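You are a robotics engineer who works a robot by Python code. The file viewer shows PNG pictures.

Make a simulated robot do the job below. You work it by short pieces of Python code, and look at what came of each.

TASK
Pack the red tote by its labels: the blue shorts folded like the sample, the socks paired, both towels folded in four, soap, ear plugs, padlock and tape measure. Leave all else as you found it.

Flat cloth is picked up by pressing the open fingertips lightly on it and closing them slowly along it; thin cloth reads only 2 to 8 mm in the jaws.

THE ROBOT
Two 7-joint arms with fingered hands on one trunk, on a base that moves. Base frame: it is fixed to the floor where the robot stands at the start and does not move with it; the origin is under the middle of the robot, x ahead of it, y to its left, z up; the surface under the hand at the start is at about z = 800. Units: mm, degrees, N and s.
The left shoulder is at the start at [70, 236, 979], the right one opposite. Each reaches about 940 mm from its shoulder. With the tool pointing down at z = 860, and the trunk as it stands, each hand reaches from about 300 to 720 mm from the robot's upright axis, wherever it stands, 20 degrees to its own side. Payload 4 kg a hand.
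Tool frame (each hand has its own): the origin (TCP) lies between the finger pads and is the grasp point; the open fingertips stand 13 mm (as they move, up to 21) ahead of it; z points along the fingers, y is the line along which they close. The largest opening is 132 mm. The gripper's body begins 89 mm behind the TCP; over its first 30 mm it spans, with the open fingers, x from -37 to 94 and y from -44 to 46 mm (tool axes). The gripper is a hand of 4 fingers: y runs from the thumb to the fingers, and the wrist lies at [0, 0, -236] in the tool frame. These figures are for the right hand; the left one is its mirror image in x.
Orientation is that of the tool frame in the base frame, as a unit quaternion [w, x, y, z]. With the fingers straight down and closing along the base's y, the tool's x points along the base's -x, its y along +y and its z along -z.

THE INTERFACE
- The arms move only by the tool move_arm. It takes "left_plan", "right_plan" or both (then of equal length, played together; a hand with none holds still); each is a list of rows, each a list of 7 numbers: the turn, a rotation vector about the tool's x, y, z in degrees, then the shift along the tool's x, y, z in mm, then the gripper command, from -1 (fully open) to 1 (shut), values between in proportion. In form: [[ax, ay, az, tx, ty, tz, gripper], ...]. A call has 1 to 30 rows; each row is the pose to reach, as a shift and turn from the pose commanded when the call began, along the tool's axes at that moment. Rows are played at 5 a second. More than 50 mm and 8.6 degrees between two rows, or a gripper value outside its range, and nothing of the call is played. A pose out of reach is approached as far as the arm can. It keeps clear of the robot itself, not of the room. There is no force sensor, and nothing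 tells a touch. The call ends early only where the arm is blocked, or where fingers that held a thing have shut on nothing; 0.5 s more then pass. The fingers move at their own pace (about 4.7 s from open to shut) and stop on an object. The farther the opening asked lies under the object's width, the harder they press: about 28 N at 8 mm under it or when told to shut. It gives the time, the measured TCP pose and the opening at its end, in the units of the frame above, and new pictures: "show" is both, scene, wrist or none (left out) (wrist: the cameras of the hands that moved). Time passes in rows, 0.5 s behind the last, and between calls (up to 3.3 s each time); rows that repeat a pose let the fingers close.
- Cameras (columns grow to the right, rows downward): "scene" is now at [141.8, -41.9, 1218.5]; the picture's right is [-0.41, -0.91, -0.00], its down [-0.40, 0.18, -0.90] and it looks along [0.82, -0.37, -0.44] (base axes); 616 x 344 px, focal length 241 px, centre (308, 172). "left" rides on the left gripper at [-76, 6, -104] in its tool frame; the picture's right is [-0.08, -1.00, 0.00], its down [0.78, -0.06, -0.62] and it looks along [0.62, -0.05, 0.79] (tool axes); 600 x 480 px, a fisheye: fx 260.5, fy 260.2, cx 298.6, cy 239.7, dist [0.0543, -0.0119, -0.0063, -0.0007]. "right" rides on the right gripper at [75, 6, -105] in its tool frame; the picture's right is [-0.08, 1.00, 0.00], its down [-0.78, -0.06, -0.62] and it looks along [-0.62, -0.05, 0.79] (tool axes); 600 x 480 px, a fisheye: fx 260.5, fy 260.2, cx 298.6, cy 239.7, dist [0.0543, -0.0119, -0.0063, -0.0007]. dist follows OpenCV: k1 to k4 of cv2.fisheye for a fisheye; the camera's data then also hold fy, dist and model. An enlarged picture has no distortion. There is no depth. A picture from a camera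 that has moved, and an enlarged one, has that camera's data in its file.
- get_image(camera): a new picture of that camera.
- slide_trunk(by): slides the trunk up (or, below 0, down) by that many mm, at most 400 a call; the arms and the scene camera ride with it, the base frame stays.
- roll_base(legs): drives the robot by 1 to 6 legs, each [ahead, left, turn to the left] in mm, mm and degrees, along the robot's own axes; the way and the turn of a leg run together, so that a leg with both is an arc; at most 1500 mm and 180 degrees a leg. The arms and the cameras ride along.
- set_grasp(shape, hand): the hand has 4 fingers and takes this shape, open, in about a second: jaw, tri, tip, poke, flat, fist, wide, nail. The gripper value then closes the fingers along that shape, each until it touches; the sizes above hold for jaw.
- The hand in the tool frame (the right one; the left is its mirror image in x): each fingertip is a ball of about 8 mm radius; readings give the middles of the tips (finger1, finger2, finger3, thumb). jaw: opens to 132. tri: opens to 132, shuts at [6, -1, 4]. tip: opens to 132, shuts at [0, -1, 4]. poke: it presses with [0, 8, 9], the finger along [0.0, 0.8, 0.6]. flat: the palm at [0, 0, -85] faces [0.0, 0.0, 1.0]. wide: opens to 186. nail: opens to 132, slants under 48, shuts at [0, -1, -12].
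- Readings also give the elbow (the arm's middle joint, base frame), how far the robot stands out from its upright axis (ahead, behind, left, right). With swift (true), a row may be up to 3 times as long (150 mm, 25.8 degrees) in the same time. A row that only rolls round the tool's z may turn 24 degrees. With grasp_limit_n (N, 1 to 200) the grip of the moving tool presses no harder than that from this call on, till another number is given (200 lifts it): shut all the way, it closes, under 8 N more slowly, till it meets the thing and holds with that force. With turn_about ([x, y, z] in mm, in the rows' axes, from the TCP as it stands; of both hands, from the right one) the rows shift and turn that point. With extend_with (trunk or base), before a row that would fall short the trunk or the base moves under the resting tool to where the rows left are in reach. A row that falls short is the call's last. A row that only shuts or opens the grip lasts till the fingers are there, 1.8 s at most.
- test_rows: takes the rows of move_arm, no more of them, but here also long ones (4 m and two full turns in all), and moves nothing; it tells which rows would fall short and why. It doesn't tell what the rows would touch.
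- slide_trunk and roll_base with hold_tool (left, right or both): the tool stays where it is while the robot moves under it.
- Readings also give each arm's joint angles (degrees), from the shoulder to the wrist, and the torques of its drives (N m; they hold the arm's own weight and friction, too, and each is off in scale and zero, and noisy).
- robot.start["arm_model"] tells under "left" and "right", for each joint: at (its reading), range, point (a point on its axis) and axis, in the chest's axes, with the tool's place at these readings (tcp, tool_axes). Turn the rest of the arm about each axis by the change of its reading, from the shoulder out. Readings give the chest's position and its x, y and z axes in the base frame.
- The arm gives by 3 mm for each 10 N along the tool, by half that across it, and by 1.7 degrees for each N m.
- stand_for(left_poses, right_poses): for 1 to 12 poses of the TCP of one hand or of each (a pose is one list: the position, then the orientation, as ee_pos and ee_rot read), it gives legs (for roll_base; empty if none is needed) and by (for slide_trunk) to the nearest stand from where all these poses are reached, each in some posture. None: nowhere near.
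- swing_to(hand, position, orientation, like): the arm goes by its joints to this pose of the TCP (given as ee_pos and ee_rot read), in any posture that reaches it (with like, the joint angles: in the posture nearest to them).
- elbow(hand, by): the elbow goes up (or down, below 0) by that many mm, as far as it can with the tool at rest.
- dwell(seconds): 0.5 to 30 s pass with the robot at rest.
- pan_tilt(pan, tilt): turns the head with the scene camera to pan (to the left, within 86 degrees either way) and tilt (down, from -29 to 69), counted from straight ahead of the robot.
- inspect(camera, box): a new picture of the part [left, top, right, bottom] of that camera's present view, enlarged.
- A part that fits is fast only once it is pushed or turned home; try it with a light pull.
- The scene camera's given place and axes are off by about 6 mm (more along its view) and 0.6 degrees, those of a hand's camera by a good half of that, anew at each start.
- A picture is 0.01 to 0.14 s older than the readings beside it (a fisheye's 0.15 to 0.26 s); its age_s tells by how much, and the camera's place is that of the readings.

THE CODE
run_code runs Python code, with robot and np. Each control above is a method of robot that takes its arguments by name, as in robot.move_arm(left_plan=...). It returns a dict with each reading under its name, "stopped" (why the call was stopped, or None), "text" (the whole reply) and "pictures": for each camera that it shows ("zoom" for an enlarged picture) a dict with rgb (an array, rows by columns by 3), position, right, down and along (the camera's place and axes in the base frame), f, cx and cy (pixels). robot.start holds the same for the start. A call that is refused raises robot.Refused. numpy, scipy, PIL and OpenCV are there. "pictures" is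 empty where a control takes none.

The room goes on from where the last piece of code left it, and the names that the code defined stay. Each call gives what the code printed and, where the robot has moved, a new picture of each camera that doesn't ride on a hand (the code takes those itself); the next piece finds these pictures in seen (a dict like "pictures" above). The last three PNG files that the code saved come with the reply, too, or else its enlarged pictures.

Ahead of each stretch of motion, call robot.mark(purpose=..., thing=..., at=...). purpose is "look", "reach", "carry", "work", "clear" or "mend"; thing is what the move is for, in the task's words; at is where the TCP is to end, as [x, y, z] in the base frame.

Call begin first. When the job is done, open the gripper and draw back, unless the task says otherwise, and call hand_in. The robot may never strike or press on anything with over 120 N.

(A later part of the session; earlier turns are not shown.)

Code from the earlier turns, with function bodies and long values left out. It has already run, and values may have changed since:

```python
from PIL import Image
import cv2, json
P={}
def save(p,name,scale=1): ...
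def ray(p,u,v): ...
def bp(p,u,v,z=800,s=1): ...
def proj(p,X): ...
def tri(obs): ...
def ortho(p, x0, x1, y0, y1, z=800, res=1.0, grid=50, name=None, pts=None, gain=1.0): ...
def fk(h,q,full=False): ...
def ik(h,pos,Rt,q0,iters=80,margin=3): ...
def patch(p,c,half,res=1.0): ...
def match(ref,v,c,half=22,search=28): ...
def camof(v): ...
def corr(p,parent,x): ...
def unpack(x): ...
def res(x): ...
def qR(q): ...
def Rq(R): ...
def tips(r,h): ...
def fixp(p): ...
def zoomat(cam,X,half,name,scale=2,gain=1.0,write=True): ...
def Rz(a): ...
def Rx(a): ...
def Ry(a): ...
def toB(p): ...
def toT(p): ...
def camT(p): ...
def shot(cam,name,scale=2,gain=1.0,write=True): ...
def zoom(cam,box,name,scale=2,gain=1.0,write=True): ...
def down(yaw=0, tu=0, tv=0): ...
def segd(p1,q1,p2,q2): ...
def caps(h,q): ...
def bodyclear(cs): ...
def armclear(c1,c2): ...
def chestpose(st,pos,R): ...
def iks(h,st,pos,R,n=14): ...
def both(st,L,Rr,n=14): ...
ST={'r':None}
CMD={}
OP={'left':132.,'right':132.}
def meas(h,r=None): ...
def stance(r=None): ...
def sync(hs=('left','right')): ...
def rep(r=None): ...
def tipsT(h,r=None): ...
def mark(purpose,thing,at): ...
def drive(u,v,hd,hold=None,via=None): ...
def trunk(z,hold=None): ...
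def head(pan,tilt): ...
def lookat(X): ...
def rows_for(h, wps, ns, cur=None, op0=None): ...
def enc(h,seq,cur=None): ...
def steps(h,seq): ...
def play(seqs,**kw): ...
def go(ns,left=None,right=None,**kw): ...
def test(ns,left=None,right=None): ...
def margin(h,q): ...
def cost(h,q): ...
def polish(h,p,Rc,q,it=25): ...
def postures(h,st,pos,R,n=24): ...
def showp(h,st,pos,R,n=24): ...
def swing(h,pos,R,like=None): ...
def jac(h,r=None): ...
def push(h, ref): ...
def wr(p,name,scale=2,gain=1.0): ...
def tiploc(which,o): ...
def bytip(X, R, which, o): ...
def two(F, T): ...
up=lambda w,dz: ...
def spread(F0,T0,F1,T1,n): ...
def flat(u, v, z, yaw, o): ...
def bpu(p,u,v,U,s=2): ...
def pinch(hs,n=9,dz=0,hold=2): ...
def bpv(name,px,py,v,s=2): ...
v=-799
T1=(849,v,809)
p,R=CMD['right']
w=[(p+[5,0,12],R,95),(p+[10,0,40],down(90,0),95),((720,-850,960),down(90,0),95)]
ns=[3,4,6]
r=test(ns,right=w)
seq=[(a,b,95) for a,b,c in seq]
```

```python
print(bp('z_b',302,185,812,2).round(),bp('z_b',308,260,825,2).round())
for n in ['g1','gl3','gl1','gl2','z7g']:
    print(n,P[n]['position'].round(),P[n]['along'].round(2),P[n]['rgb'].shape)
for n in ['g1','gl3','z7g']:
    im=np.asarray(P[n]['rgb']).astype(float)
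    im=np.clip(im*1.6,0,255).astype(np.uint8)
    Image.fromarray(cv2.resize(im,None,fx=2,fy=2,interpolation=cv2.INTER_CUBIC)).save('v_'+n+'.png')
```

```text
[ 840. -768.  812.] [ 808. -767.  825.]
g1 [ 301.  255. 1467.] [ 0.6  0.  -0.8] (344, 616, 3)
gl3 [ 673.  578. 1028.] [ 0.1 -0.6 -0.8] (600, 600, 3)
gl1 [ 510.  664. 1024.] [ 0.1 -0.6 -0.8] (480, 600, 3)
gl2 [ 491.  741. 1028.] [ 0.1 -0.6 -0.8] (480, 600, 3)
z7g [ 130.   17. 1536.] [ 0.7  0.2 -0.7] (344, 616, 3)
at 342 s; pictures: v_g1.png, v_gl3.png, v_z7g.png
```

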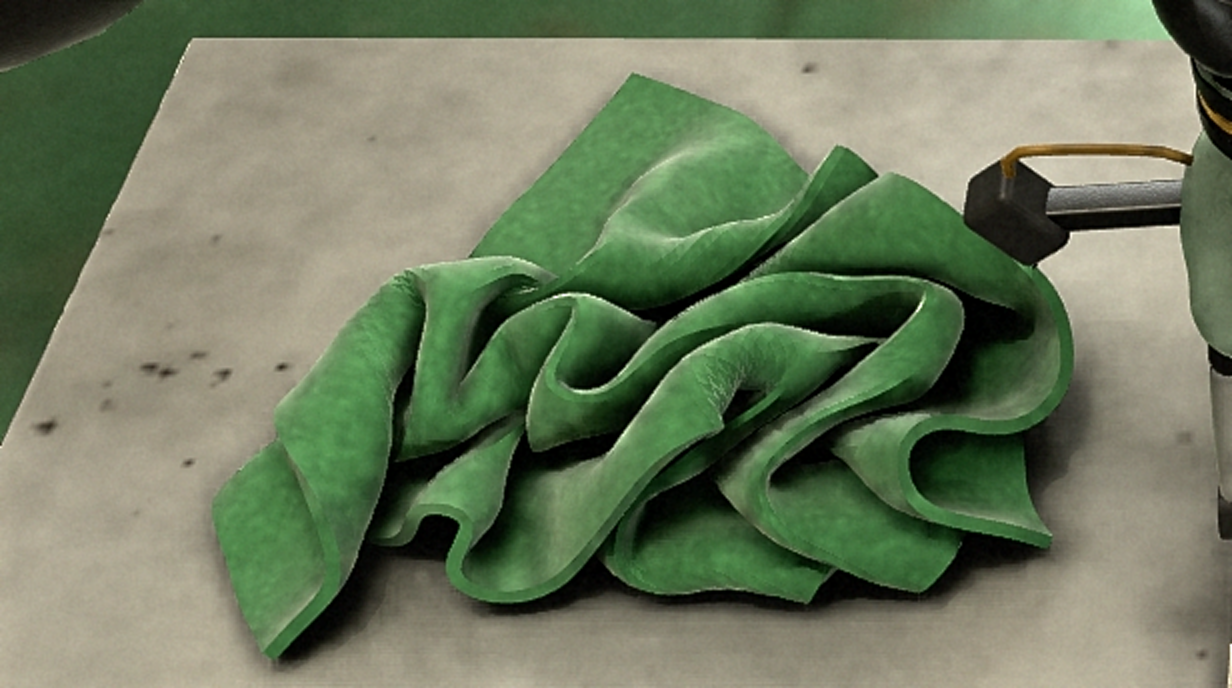

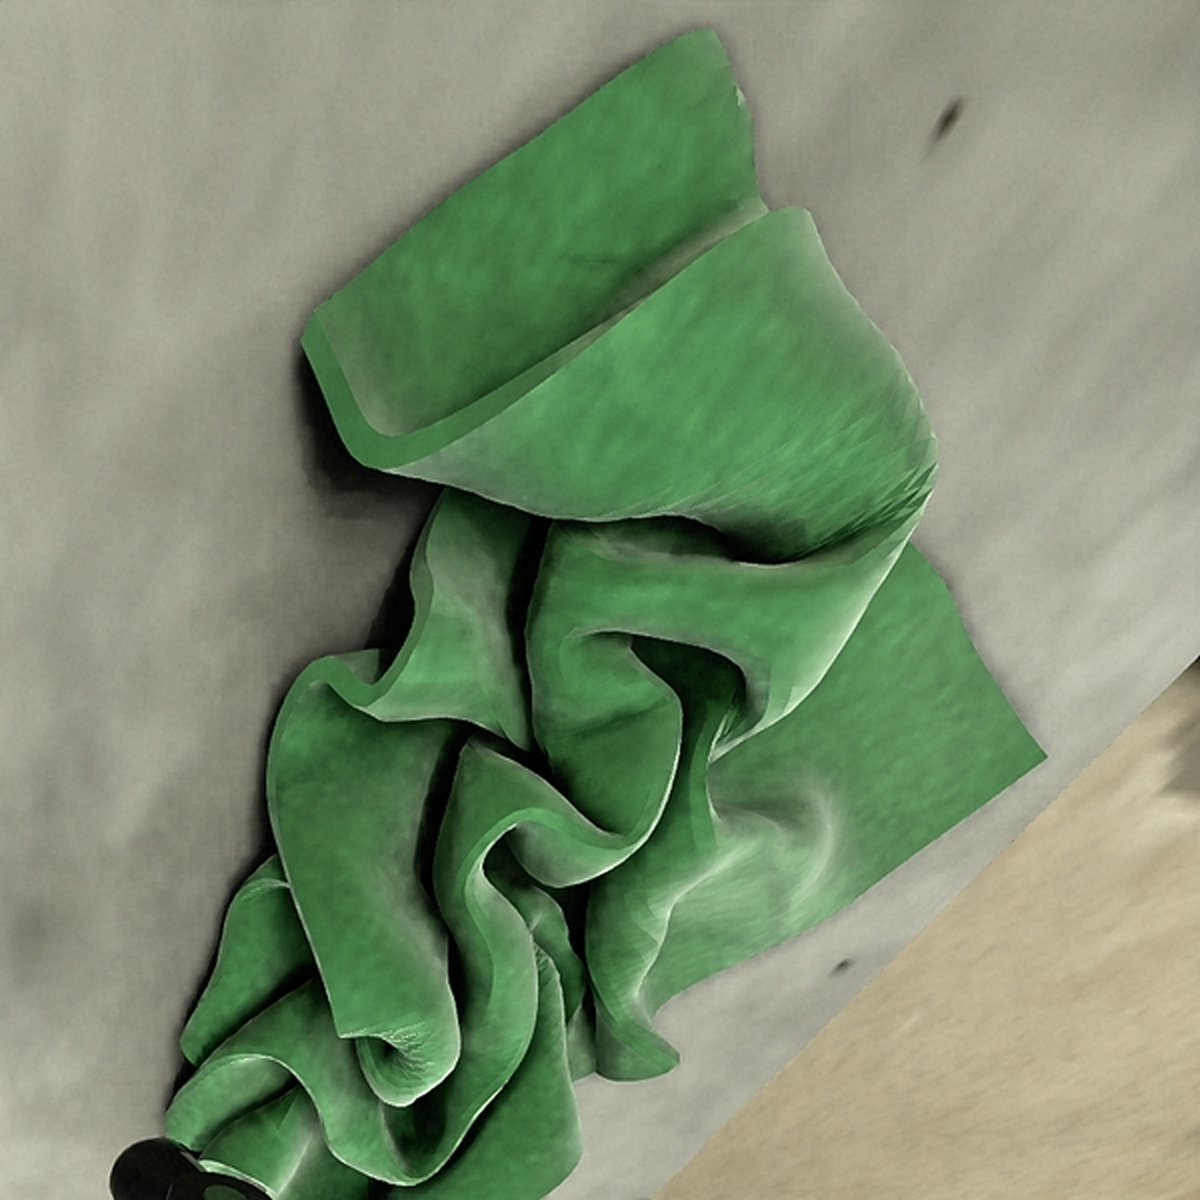

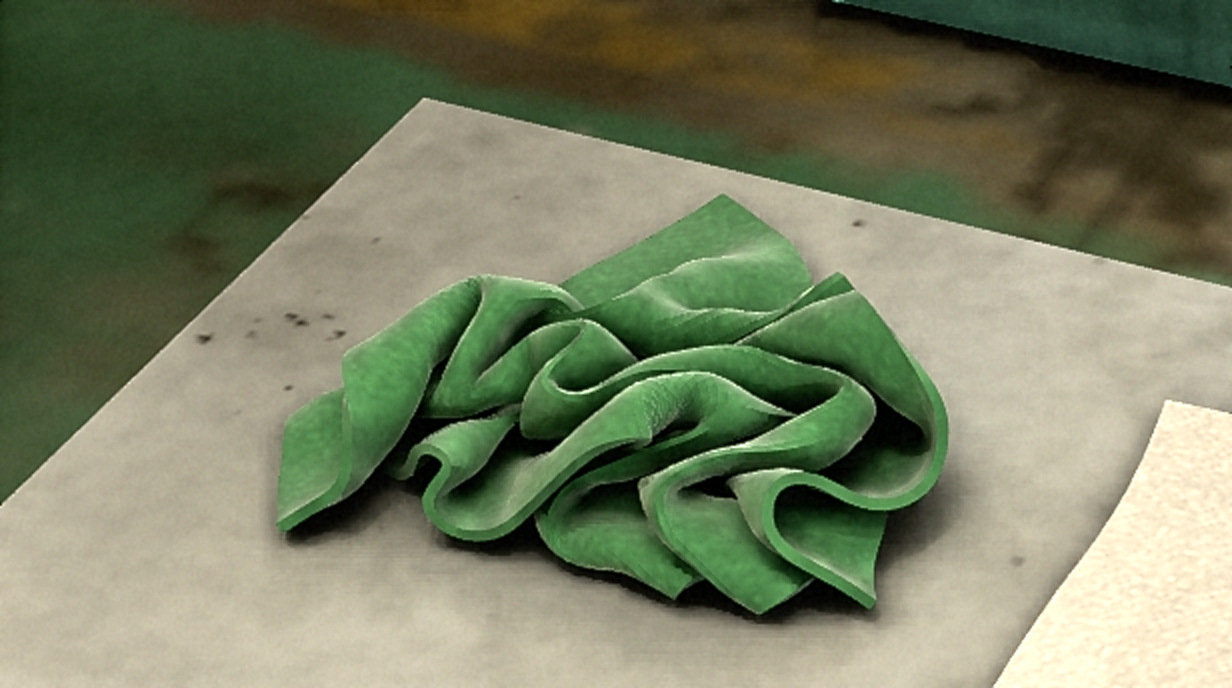

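```python
print(list(P.keys()))
im=np.asarray(robot.start['pictures']['scene']['rgb'])
Image.fromarray(cv2.resize(im,None,fx=2,fy=2,interpolation=cv2.INTER_CUBIC)).save('v_start.png')
```

```text
['s0', 'l0', 'r0', 's1', 'z1', 'z2', 's2', 'z3', 'z4', 'z5', 's3', 'z6', 'z7', 'z7g', 's4', 'z8', 'z9', 'z10', 'z11', 'l1', 'r1', 's5', 'l2', 'r2', 'l3', 'r3', 'l4', 'r4', 's6', 's7', 'r5', 's8', 'r6', 'l6', '_tmp', 'za', 'zb', 's9', 'r7', 'l7', 's10', 'r8', 'l8', 's11', 'r9', 'l9', 's12', 's13', 'r10', 'l10', 's14', 's15', 's16', 's17', 'r11', 'sh1', 'zc', 'sh2', 's18', 's19', 'gl1', 'gl2', 's20', 's21', 's22', 'tw1', 'gl3', 's23', 'g1', 's24', 's_a', 'r_a', 'z_a', 'z_b', 'z_l', 'z_r']
at 342 s; pictures: v_start.png
```

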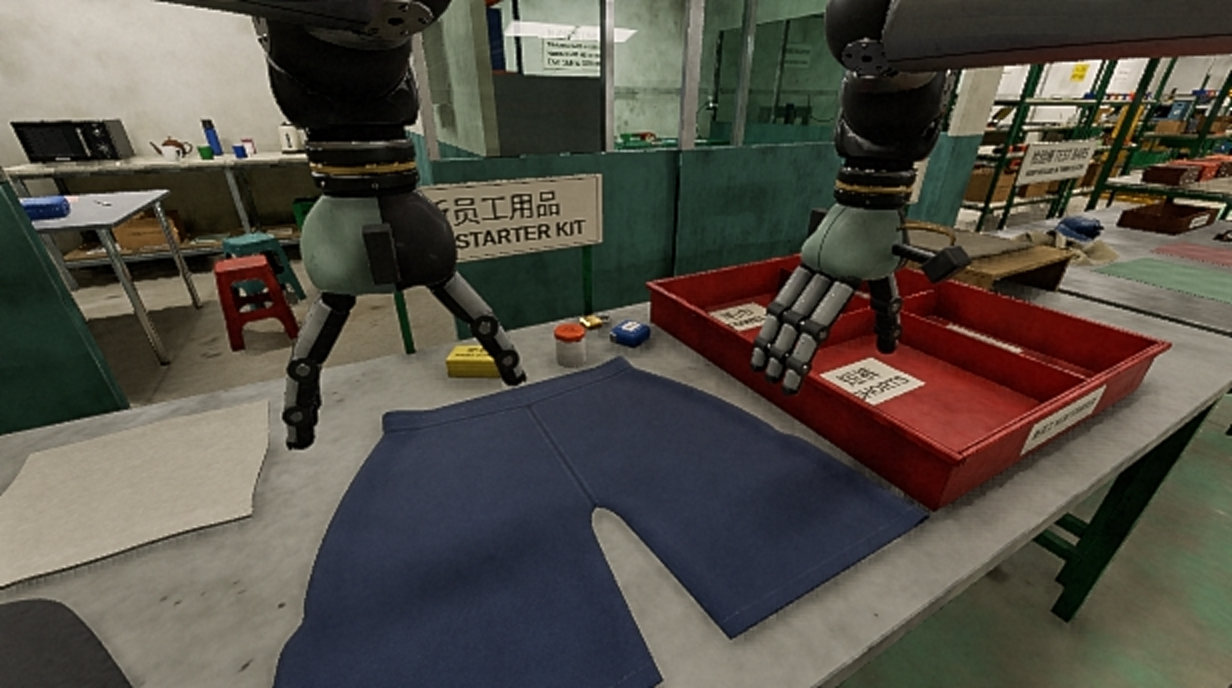

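```python
def show(n,gain=1.0,s=2):
    im=np.clip(np.asarray(P[n]['rgb']).astype(float)*gain,0,255).astype(np.uint8)
    Image.fromarray(cv2.resize(im,None,fx=s,fy=s,interpolation=cv2.INTER_CUBIC)).save('v_'+n+'.png')
for n in ['s1','s2','s3']: show(n)
```

```text
at 342 s; pictures: v_s1.png, v_s2.png, v_s3.png
```

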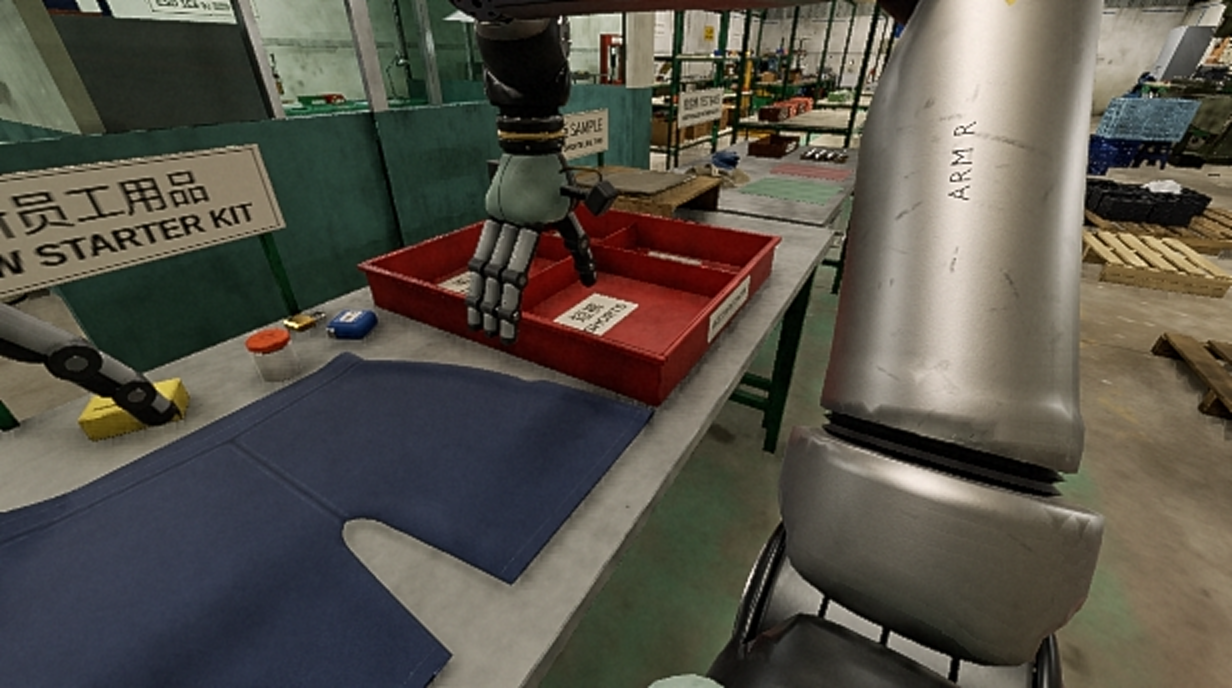

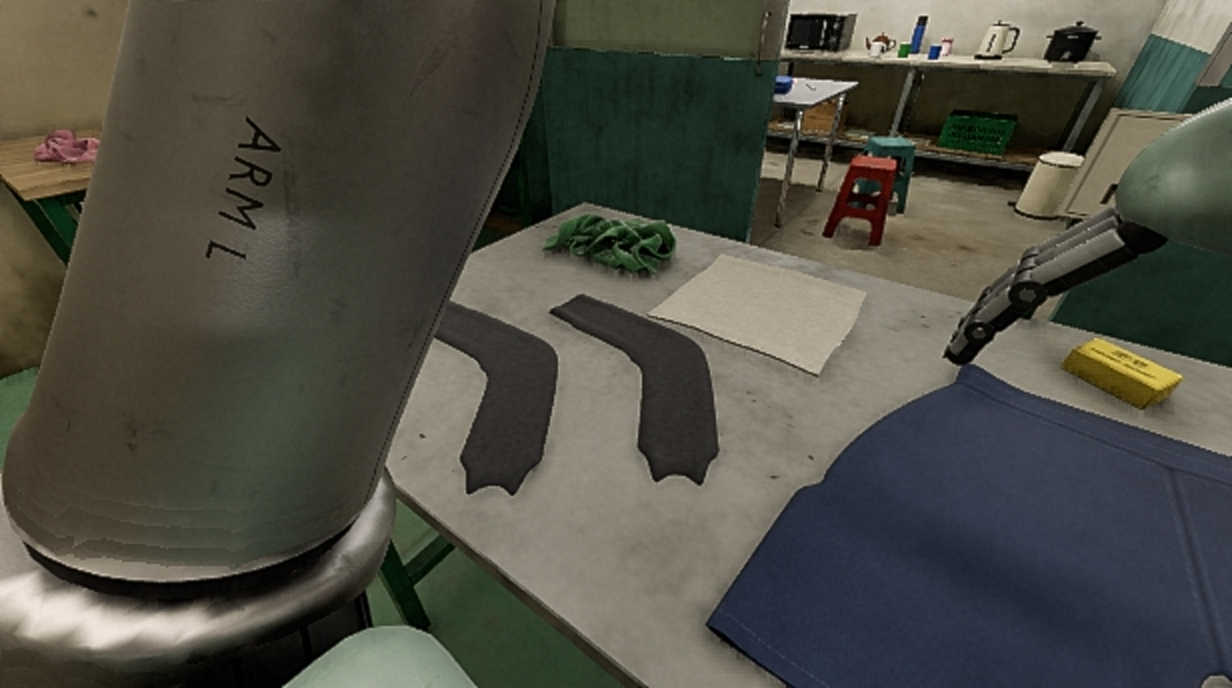

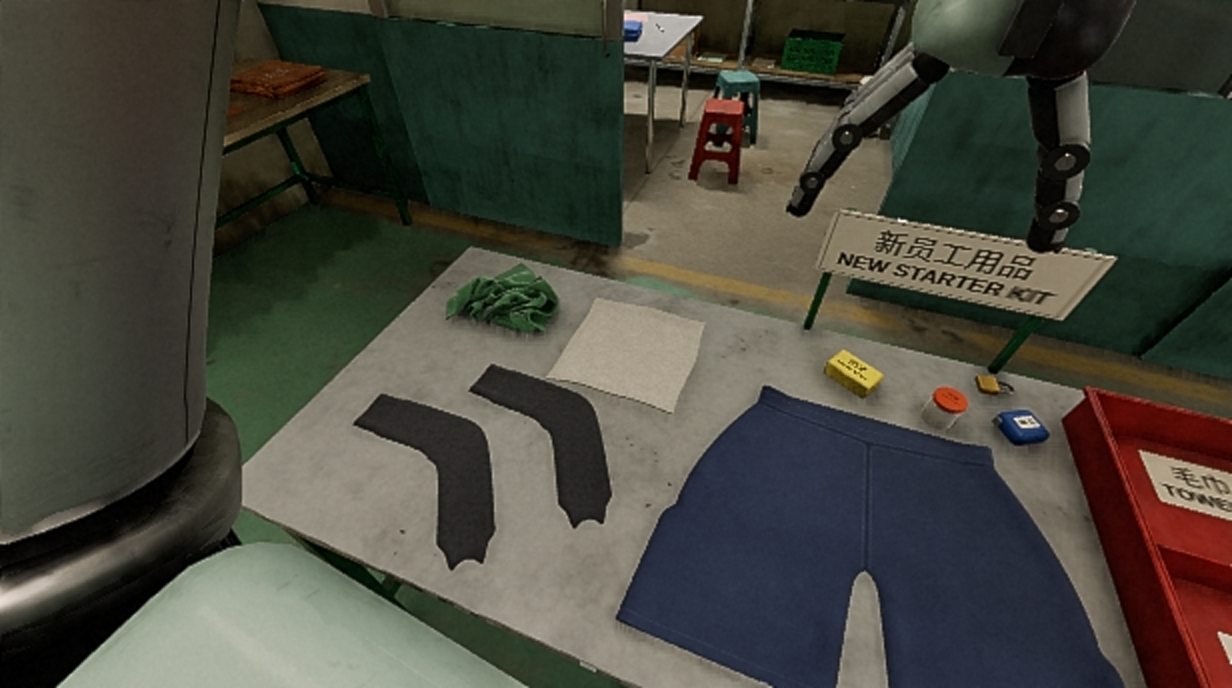

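```python
mark('reach','green towel',(720,160,960))
r=drive(172,322,0)
print(r['stopped']); sync(); rep()
lookat((830,540,820))
shot('scene','s_g')
zoomat('scene',(850,560,820),190,'g2',gain=1.5)
zoomat('right',(850,560,820),170,'g2r',gain=1.5)
```

```text
None
t 347.3 stopped None stance [ 160.3  312.9    0.7 1270.6]
 left [547.  579.4 949.7] open 54.0 d=[0. 0. 0.] dR=[0. 0. 0.] q [119, 54, -126, 134, -70, 3, -15] tq [12.3, -3.7, 6.9, -1.0]
 right [714.1 160.3 959.7] open 92.8 d=[0. 0. 0.] dR=[0. 0. 0.] q [109, 28, -117, 97, -70, 14, -23] tq [24.6, 0.1, 10.7, -2.0]
at 349 s; pictures: scene, s_g.png, g2.png, g2r.png
```

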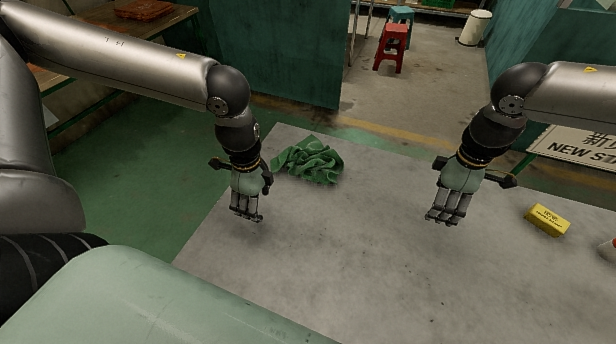

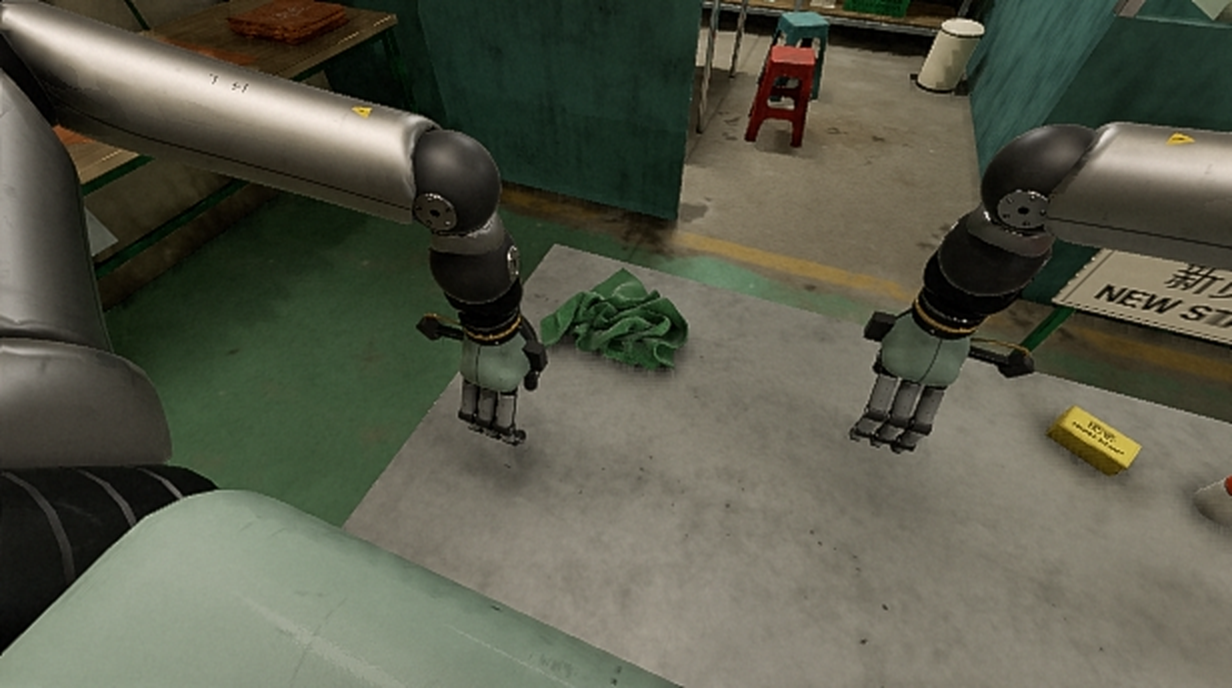

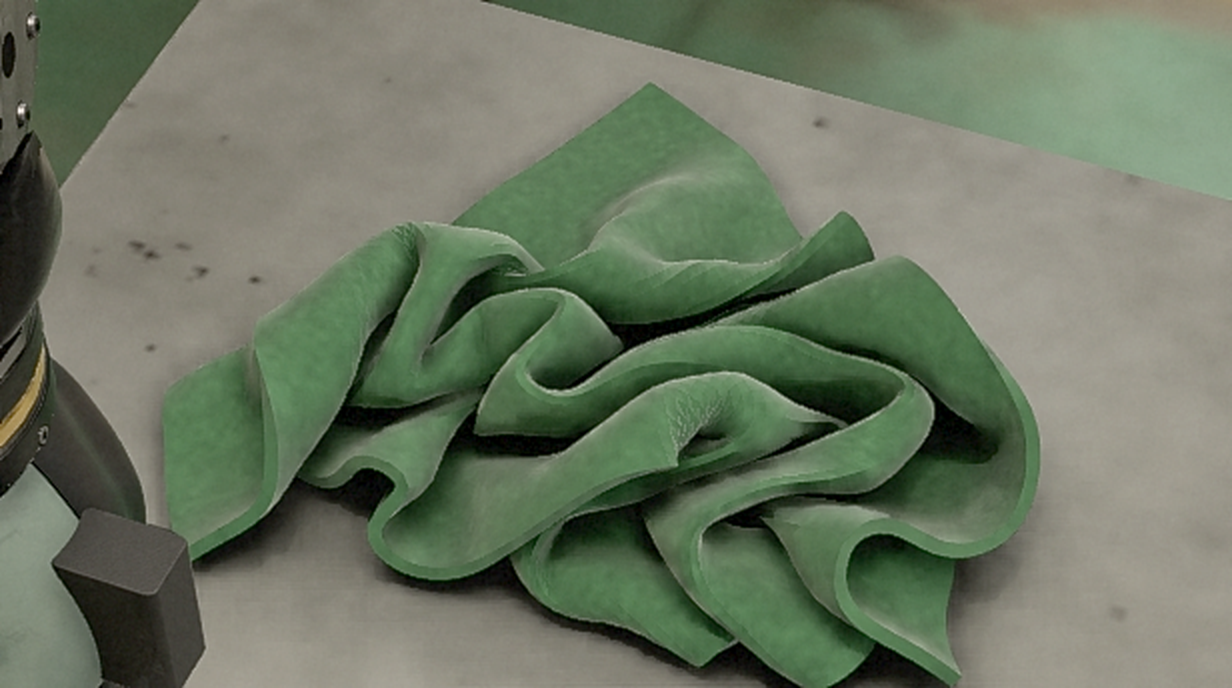

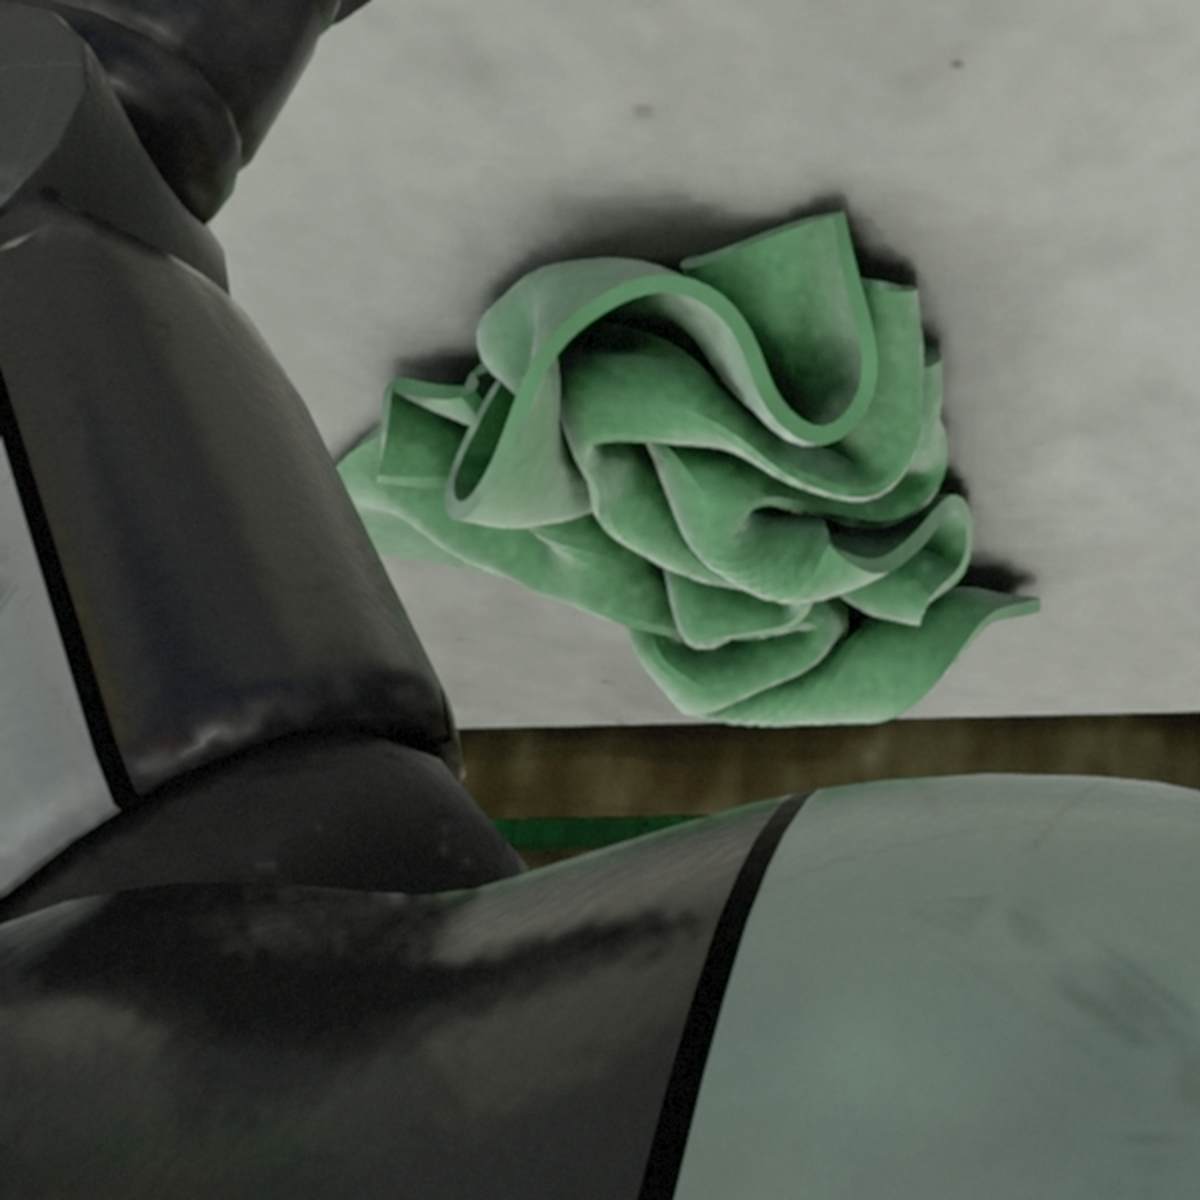

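```python
pts={'C':[('g2',958,682),('g1',1050,545),('g2r',843,213),('z7g',874,606)],
'A':[('g1',272,658),('gl3',305,340),('g2r',1040,603),('z7g',283,533)],
'B':[('g2',650,84),('g1',633,75),('gl3',1047,757),('z7g',723,195)],
'D?':[('g2',700,665),('g1',808,602),('z7g',677,598),('g2r',940,362)],
'E?':[('g2',677,467),('g1',722,427),('gl3',340,1035),('z7g',650,445)],
'arch':[('g2',868,522),('g1',925,420),('g2r',825,440),('z7g',795,473)],
'A2':[('g1',213,500),('gl3',710,30),('g2',165,395),('z7g',285,425)],
'peak':[('g2',843,212),('g1',838,147),('z7g',838,273),('g2r',380,482)],
'peak2':[('g2',900,257),('g1',890,174),('z7g',855,292),('g2r',450,510)],
}
for k,v_ in pts.items(): print(k,tri([(*x,2) for x in v_]))
zoomat('left',(820,560,820),220,'g2l',gain=1.5)
zoomat('right',(820,470,820),80,'g2rr',gain=1.5)
zoomat('scene',(810,480,820),100,'g2s',gain=1.5)
```

```text
C (array([777.9, 429.9, 806.2]), [1.2, 1.5, 3.3, 0.9])
A (array([736.4, 656.7, 806.8]), [2.6, 1.4, 4.9, 3.0])
B (array([980.9, 604.7, 807.3]), [1.5, 1.4, 4.4, 1.6])
D? (array([756.9, 500.7, 806.1]), [1.7, 1.9, 1.9, 5.4])
E? (array([790. , 521.6, 847.5]), [0.8, 0.9, 3.5, 2.4])
arch (array([784.8, 460.4, 855.5]), [1.8, 1.3, 0.6, 1.2])
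A2 (array([801.5, 701.2, 792.8]), [0.6, 3.0, 2.1, 4.0])
peak (array([923.6, 515.9, 830.9]), [1.5, 1.8, 1.6, 4.8])
peak2 (array([887.5, 487.1, 855.2]), [1.4, 1.4, 1.3, 4.1])
at 349 s; pictures: g2l.png, g2rr.png, g2s.png
```

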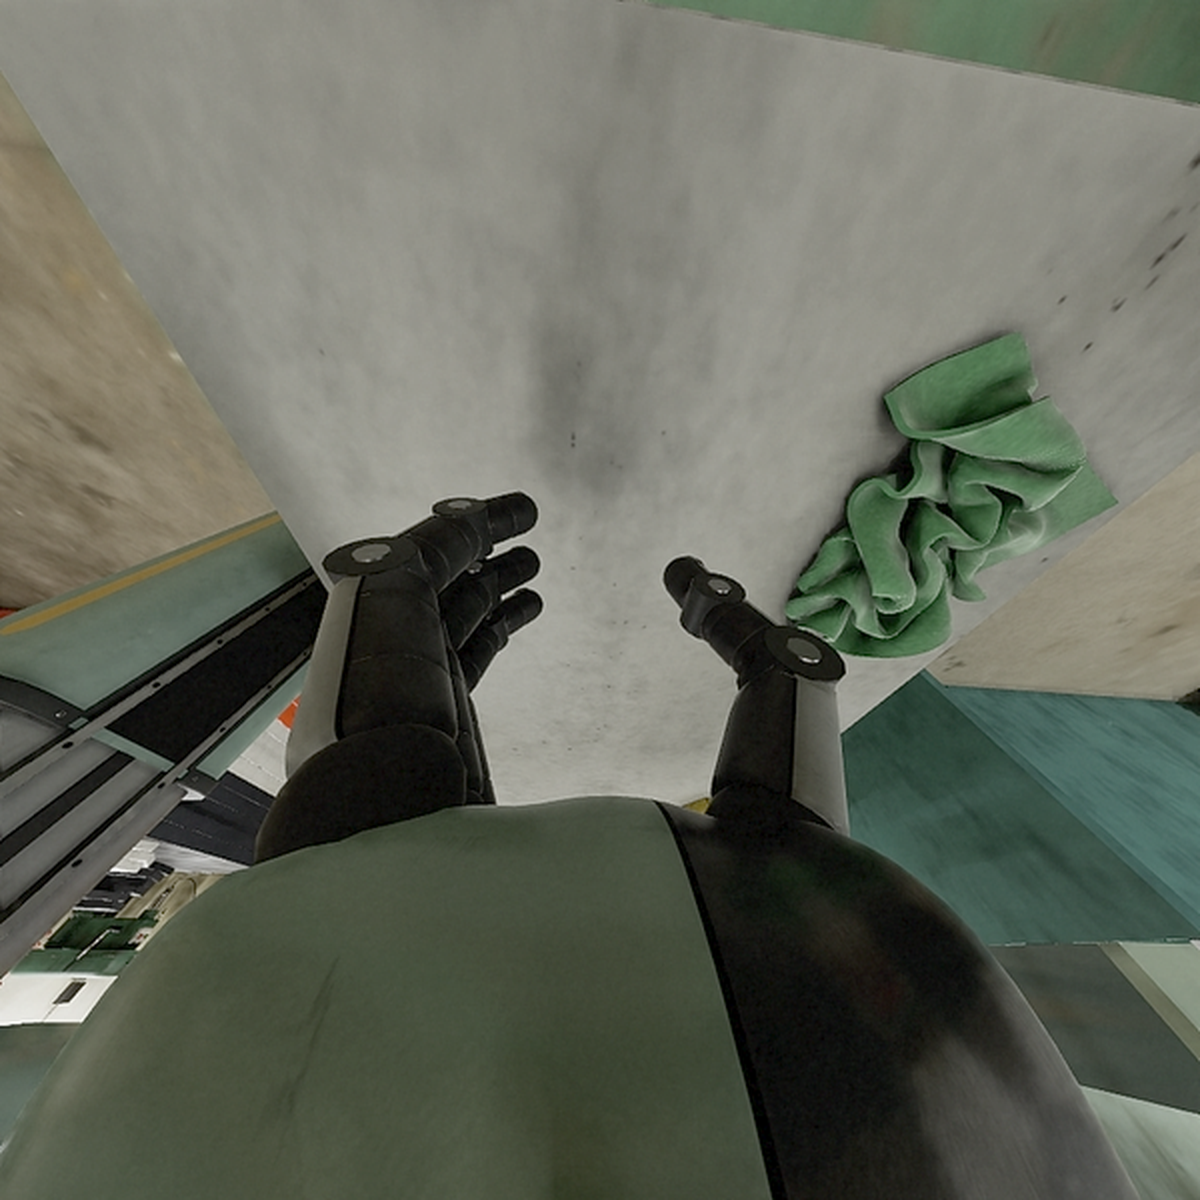

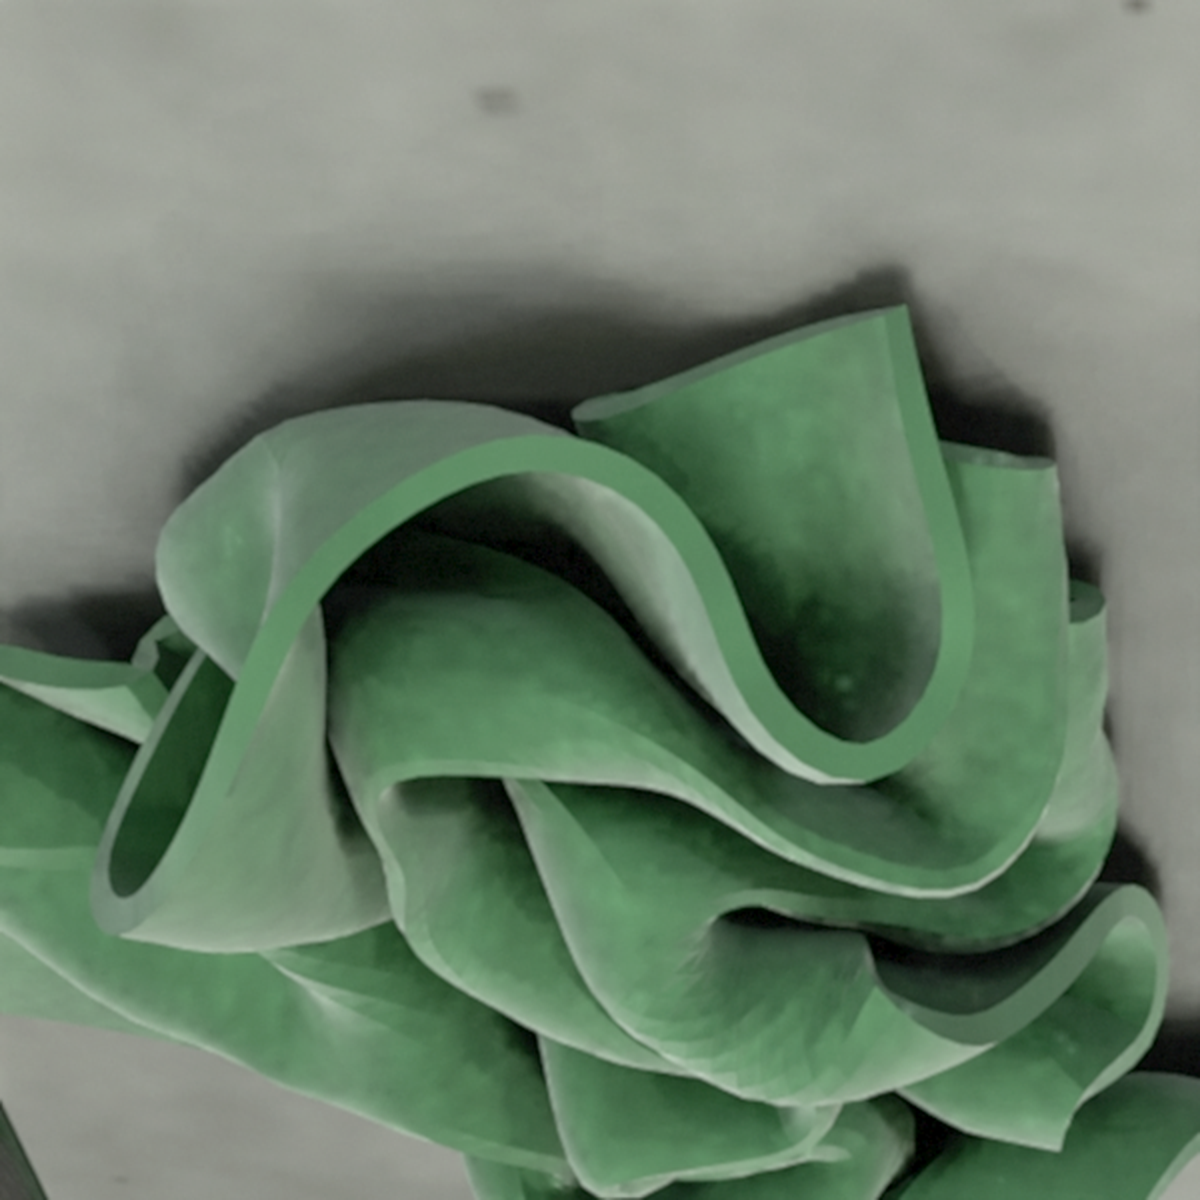

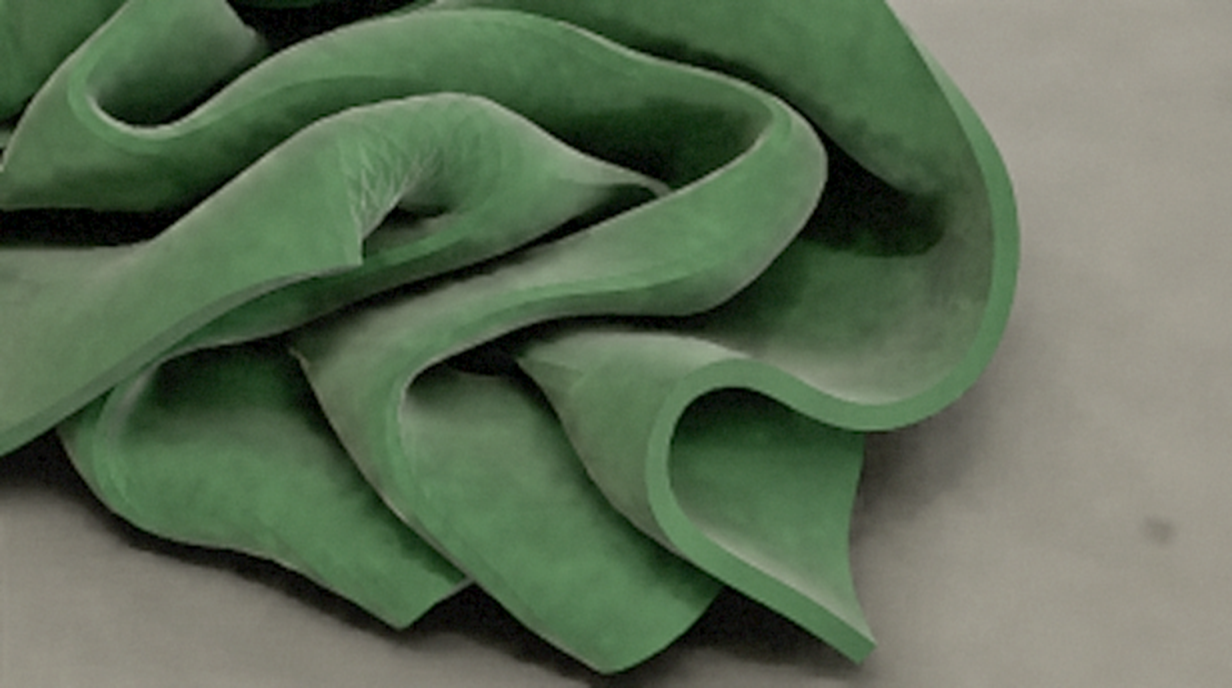

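```python
a=ortho('g2',860,1020,500,700,z=805,res=0.3,grid=20,gain=1.5)
b=ortho('gl3',860,1020,500,700,z=805,res=0.3,grid=20,gain=1.5)
Image.fromarray(np.hstack([a,b])).save('o_B.png')
```

```text
at 349 s; pictures: o_B.png
```

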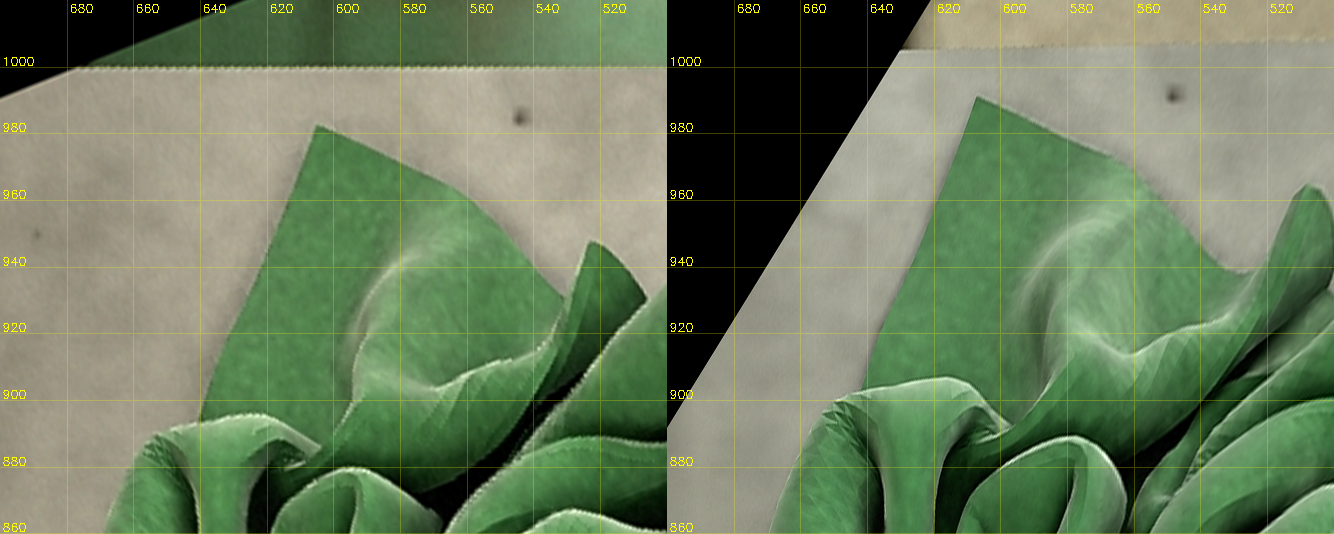

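```python
g=flat(942.5,601,803.5,65,46); print(g[0],g[2])
for st in [(175,325,-20,1271),(175,325,-28,1271),(175,325,-25,1200),(180,322,-20,1200),(180,322,-15,1150)]:
    print(st); showp('left',np.array(st,float),g[0],g[1])
```

```text
[942.3 601.1 815.7] 45.9683465036089
(175, 325, -20, 1271)
   left [51, 17, 12, 35, 47, -90, 107] margin 24 body 177 elbow [ 344.  347. -181.]
   left [60, 31, 0, 17, -61, -74, -153] margin 14 body 177 elbow [ 340.  417. -122.]
   left [81, 28, -137, 20, -60, 42, -88] margin 10 body 177 elbow [377. 381. -71.]
   left [83, 23, 143, 24, 58, 42, 23] margin 4 body 177 elbow [373. 392. -63.]
(175, 325, -28, 1271)
   left [38, 25, 19, 52, 37, -99, 116] margin 15 body 177 elbow [ 281.  391. -228.]
   left [84, 48, -121, 38, -65, 24, -91] margin 19 body 177 elbow [315. 479. -43.]
   left [85, 25, 126, 39, 65, 24, 23] margin 19 body 177 elbow [369. 406. -45.]
   left [74, 37, -91, 5, -78, 9, -118] margin 3 body 177 elbow [352. 421. -82.]
(175, 325, -25, 1200)
   left [96, 20, 127, 47, 63, 32, 18] margin 19 body 177 elbow [386. 378.  15.]
   left [94, 46, -126, 42, -71, 26, -91] margin 13 body 177 elbow [327. 469.   1.]
   left [40, 25, 15, 61, 24, -109, 129] margin 5 body 177 elbow [ 290.  392. -219.]
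   left [51, 26, 42, 43, -70, -111, -156] margin 3 body 177 elbow [ 319.  406. -173.]
(180, 322, -20, 1200)
   left [94, 17, 130, 40, 65, 35, 22] margin 17 body 177 elbow [394. 360.   4.]
   left [93, 36, -130, 36, -69, 31, -91] margin 14 body 177 elbow [362. 423.  -5.]
   left [45, 22, 8, 56, 28, -107, 126] margin 7 body 177 elbow [ 316.  369. -206.]
(180, 322, -15, 1150)
   left [97, 15, 136, 33, 67, 45, 26] margin 10 body 177 elbow [397. 348.  21.]
   left [52, 19, 2, 53, 26, -111, 129] margin 4 body 177 elbow [ 347.  349. -176.]
   left [76, 13, 6, 11, 77, -87, 79] margin 7 body 177 elbow [402. 320. -51.]
   left [76, 27, 1, 10, -77, -85, -140] margin 7 body 177 elbow [374. 396. -46.]
at 349 s; pictures: none, as the robot has not moved
```

```python
mark('reach','green towel',g[0])
r=drive(177,324,-28); print(r['stopped']); sync()
w=[((860,560,925),down(75),48),up(g,45)]
ns=[8,6]
r=test(ns,left=w)
if 'short' not in r['text']:
    go(ns,left=w)
rep()
shot('left','l_g',gain=1.3)
ortho('l_g',860,1020,500,700,z=805,res=0.3,grid=20,gain=1.3,name='o_l',pts=tipsT('left'))
```

```text
None
left max step [46.1  3.2]
every row is in reach
left fingertips at the last pose, as now bent (base frame): [[867.0, 707.0, 858.0], [858.0, 686.0, 858.0], [851.0, 664.0, 858.0], [926.0, 661.0, 857.0]]
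t 353.9 stopped None stance [ 178.2  322.3  -27.5 1275.3]
 left [942.1 601.7 862. ] open 45.8 d=[-0.1  0.6  1.3] dR=[ 0.1 -0.1 -0.1] q [94, 54, -126, 51, -67, 22, -87] tq [18.5, -0.9, 5.3, -2.4]
 right [591.7 -71.  960. ] open 92.8 d=[-0.5  0.1  0.1] dR=[0. 0. 0.] q [108, 28, -117, 97, -70, 13, -23] tq [25.3, 0.3, 10.9, -2.2]
at 354 s; pictures: scene, l_g.png, o_l.png
```

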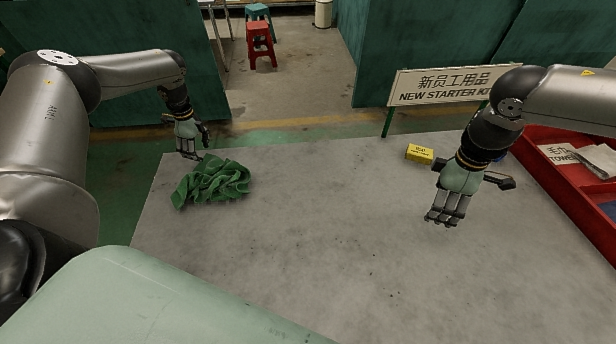

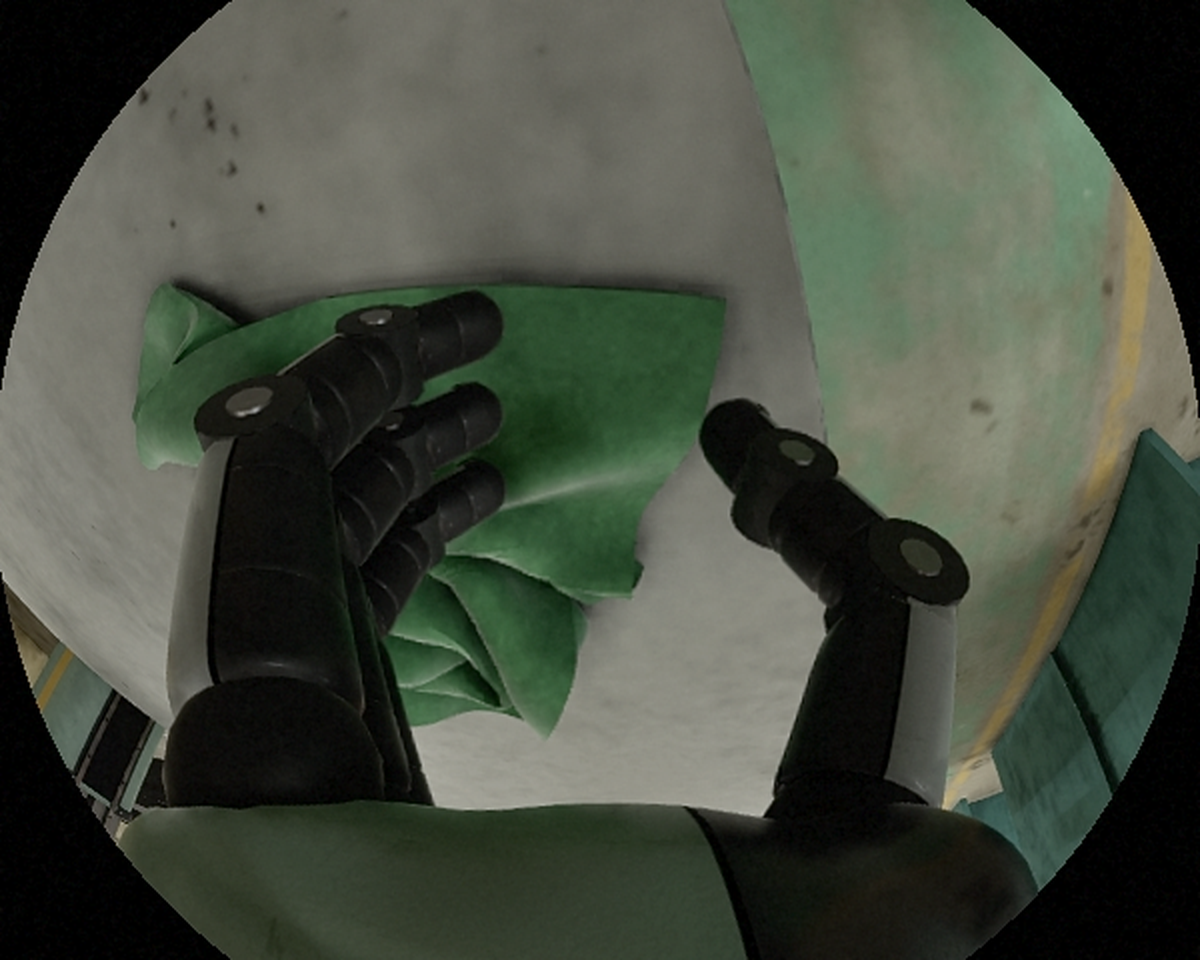

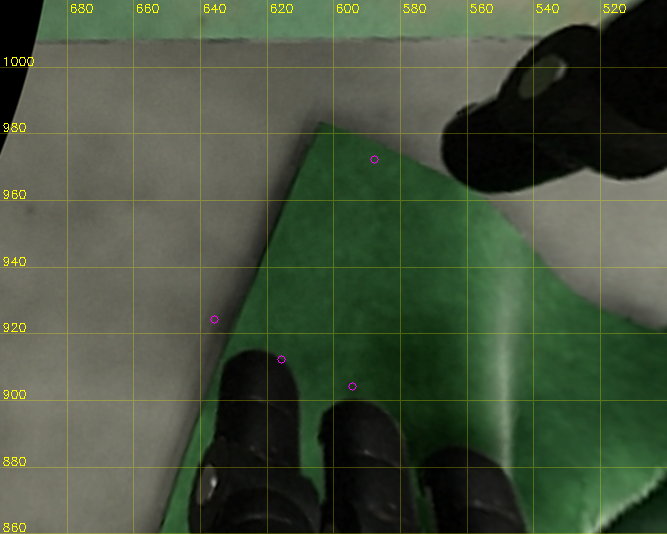

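```python
zoomat('scene',(840,560,820),230,'g3',gain=1.5)
zoomat('right',(840,560,820),200,'g3r',gain=1.5)
```

```text
at 354 s; pictures: g3.png, g3r.png
```

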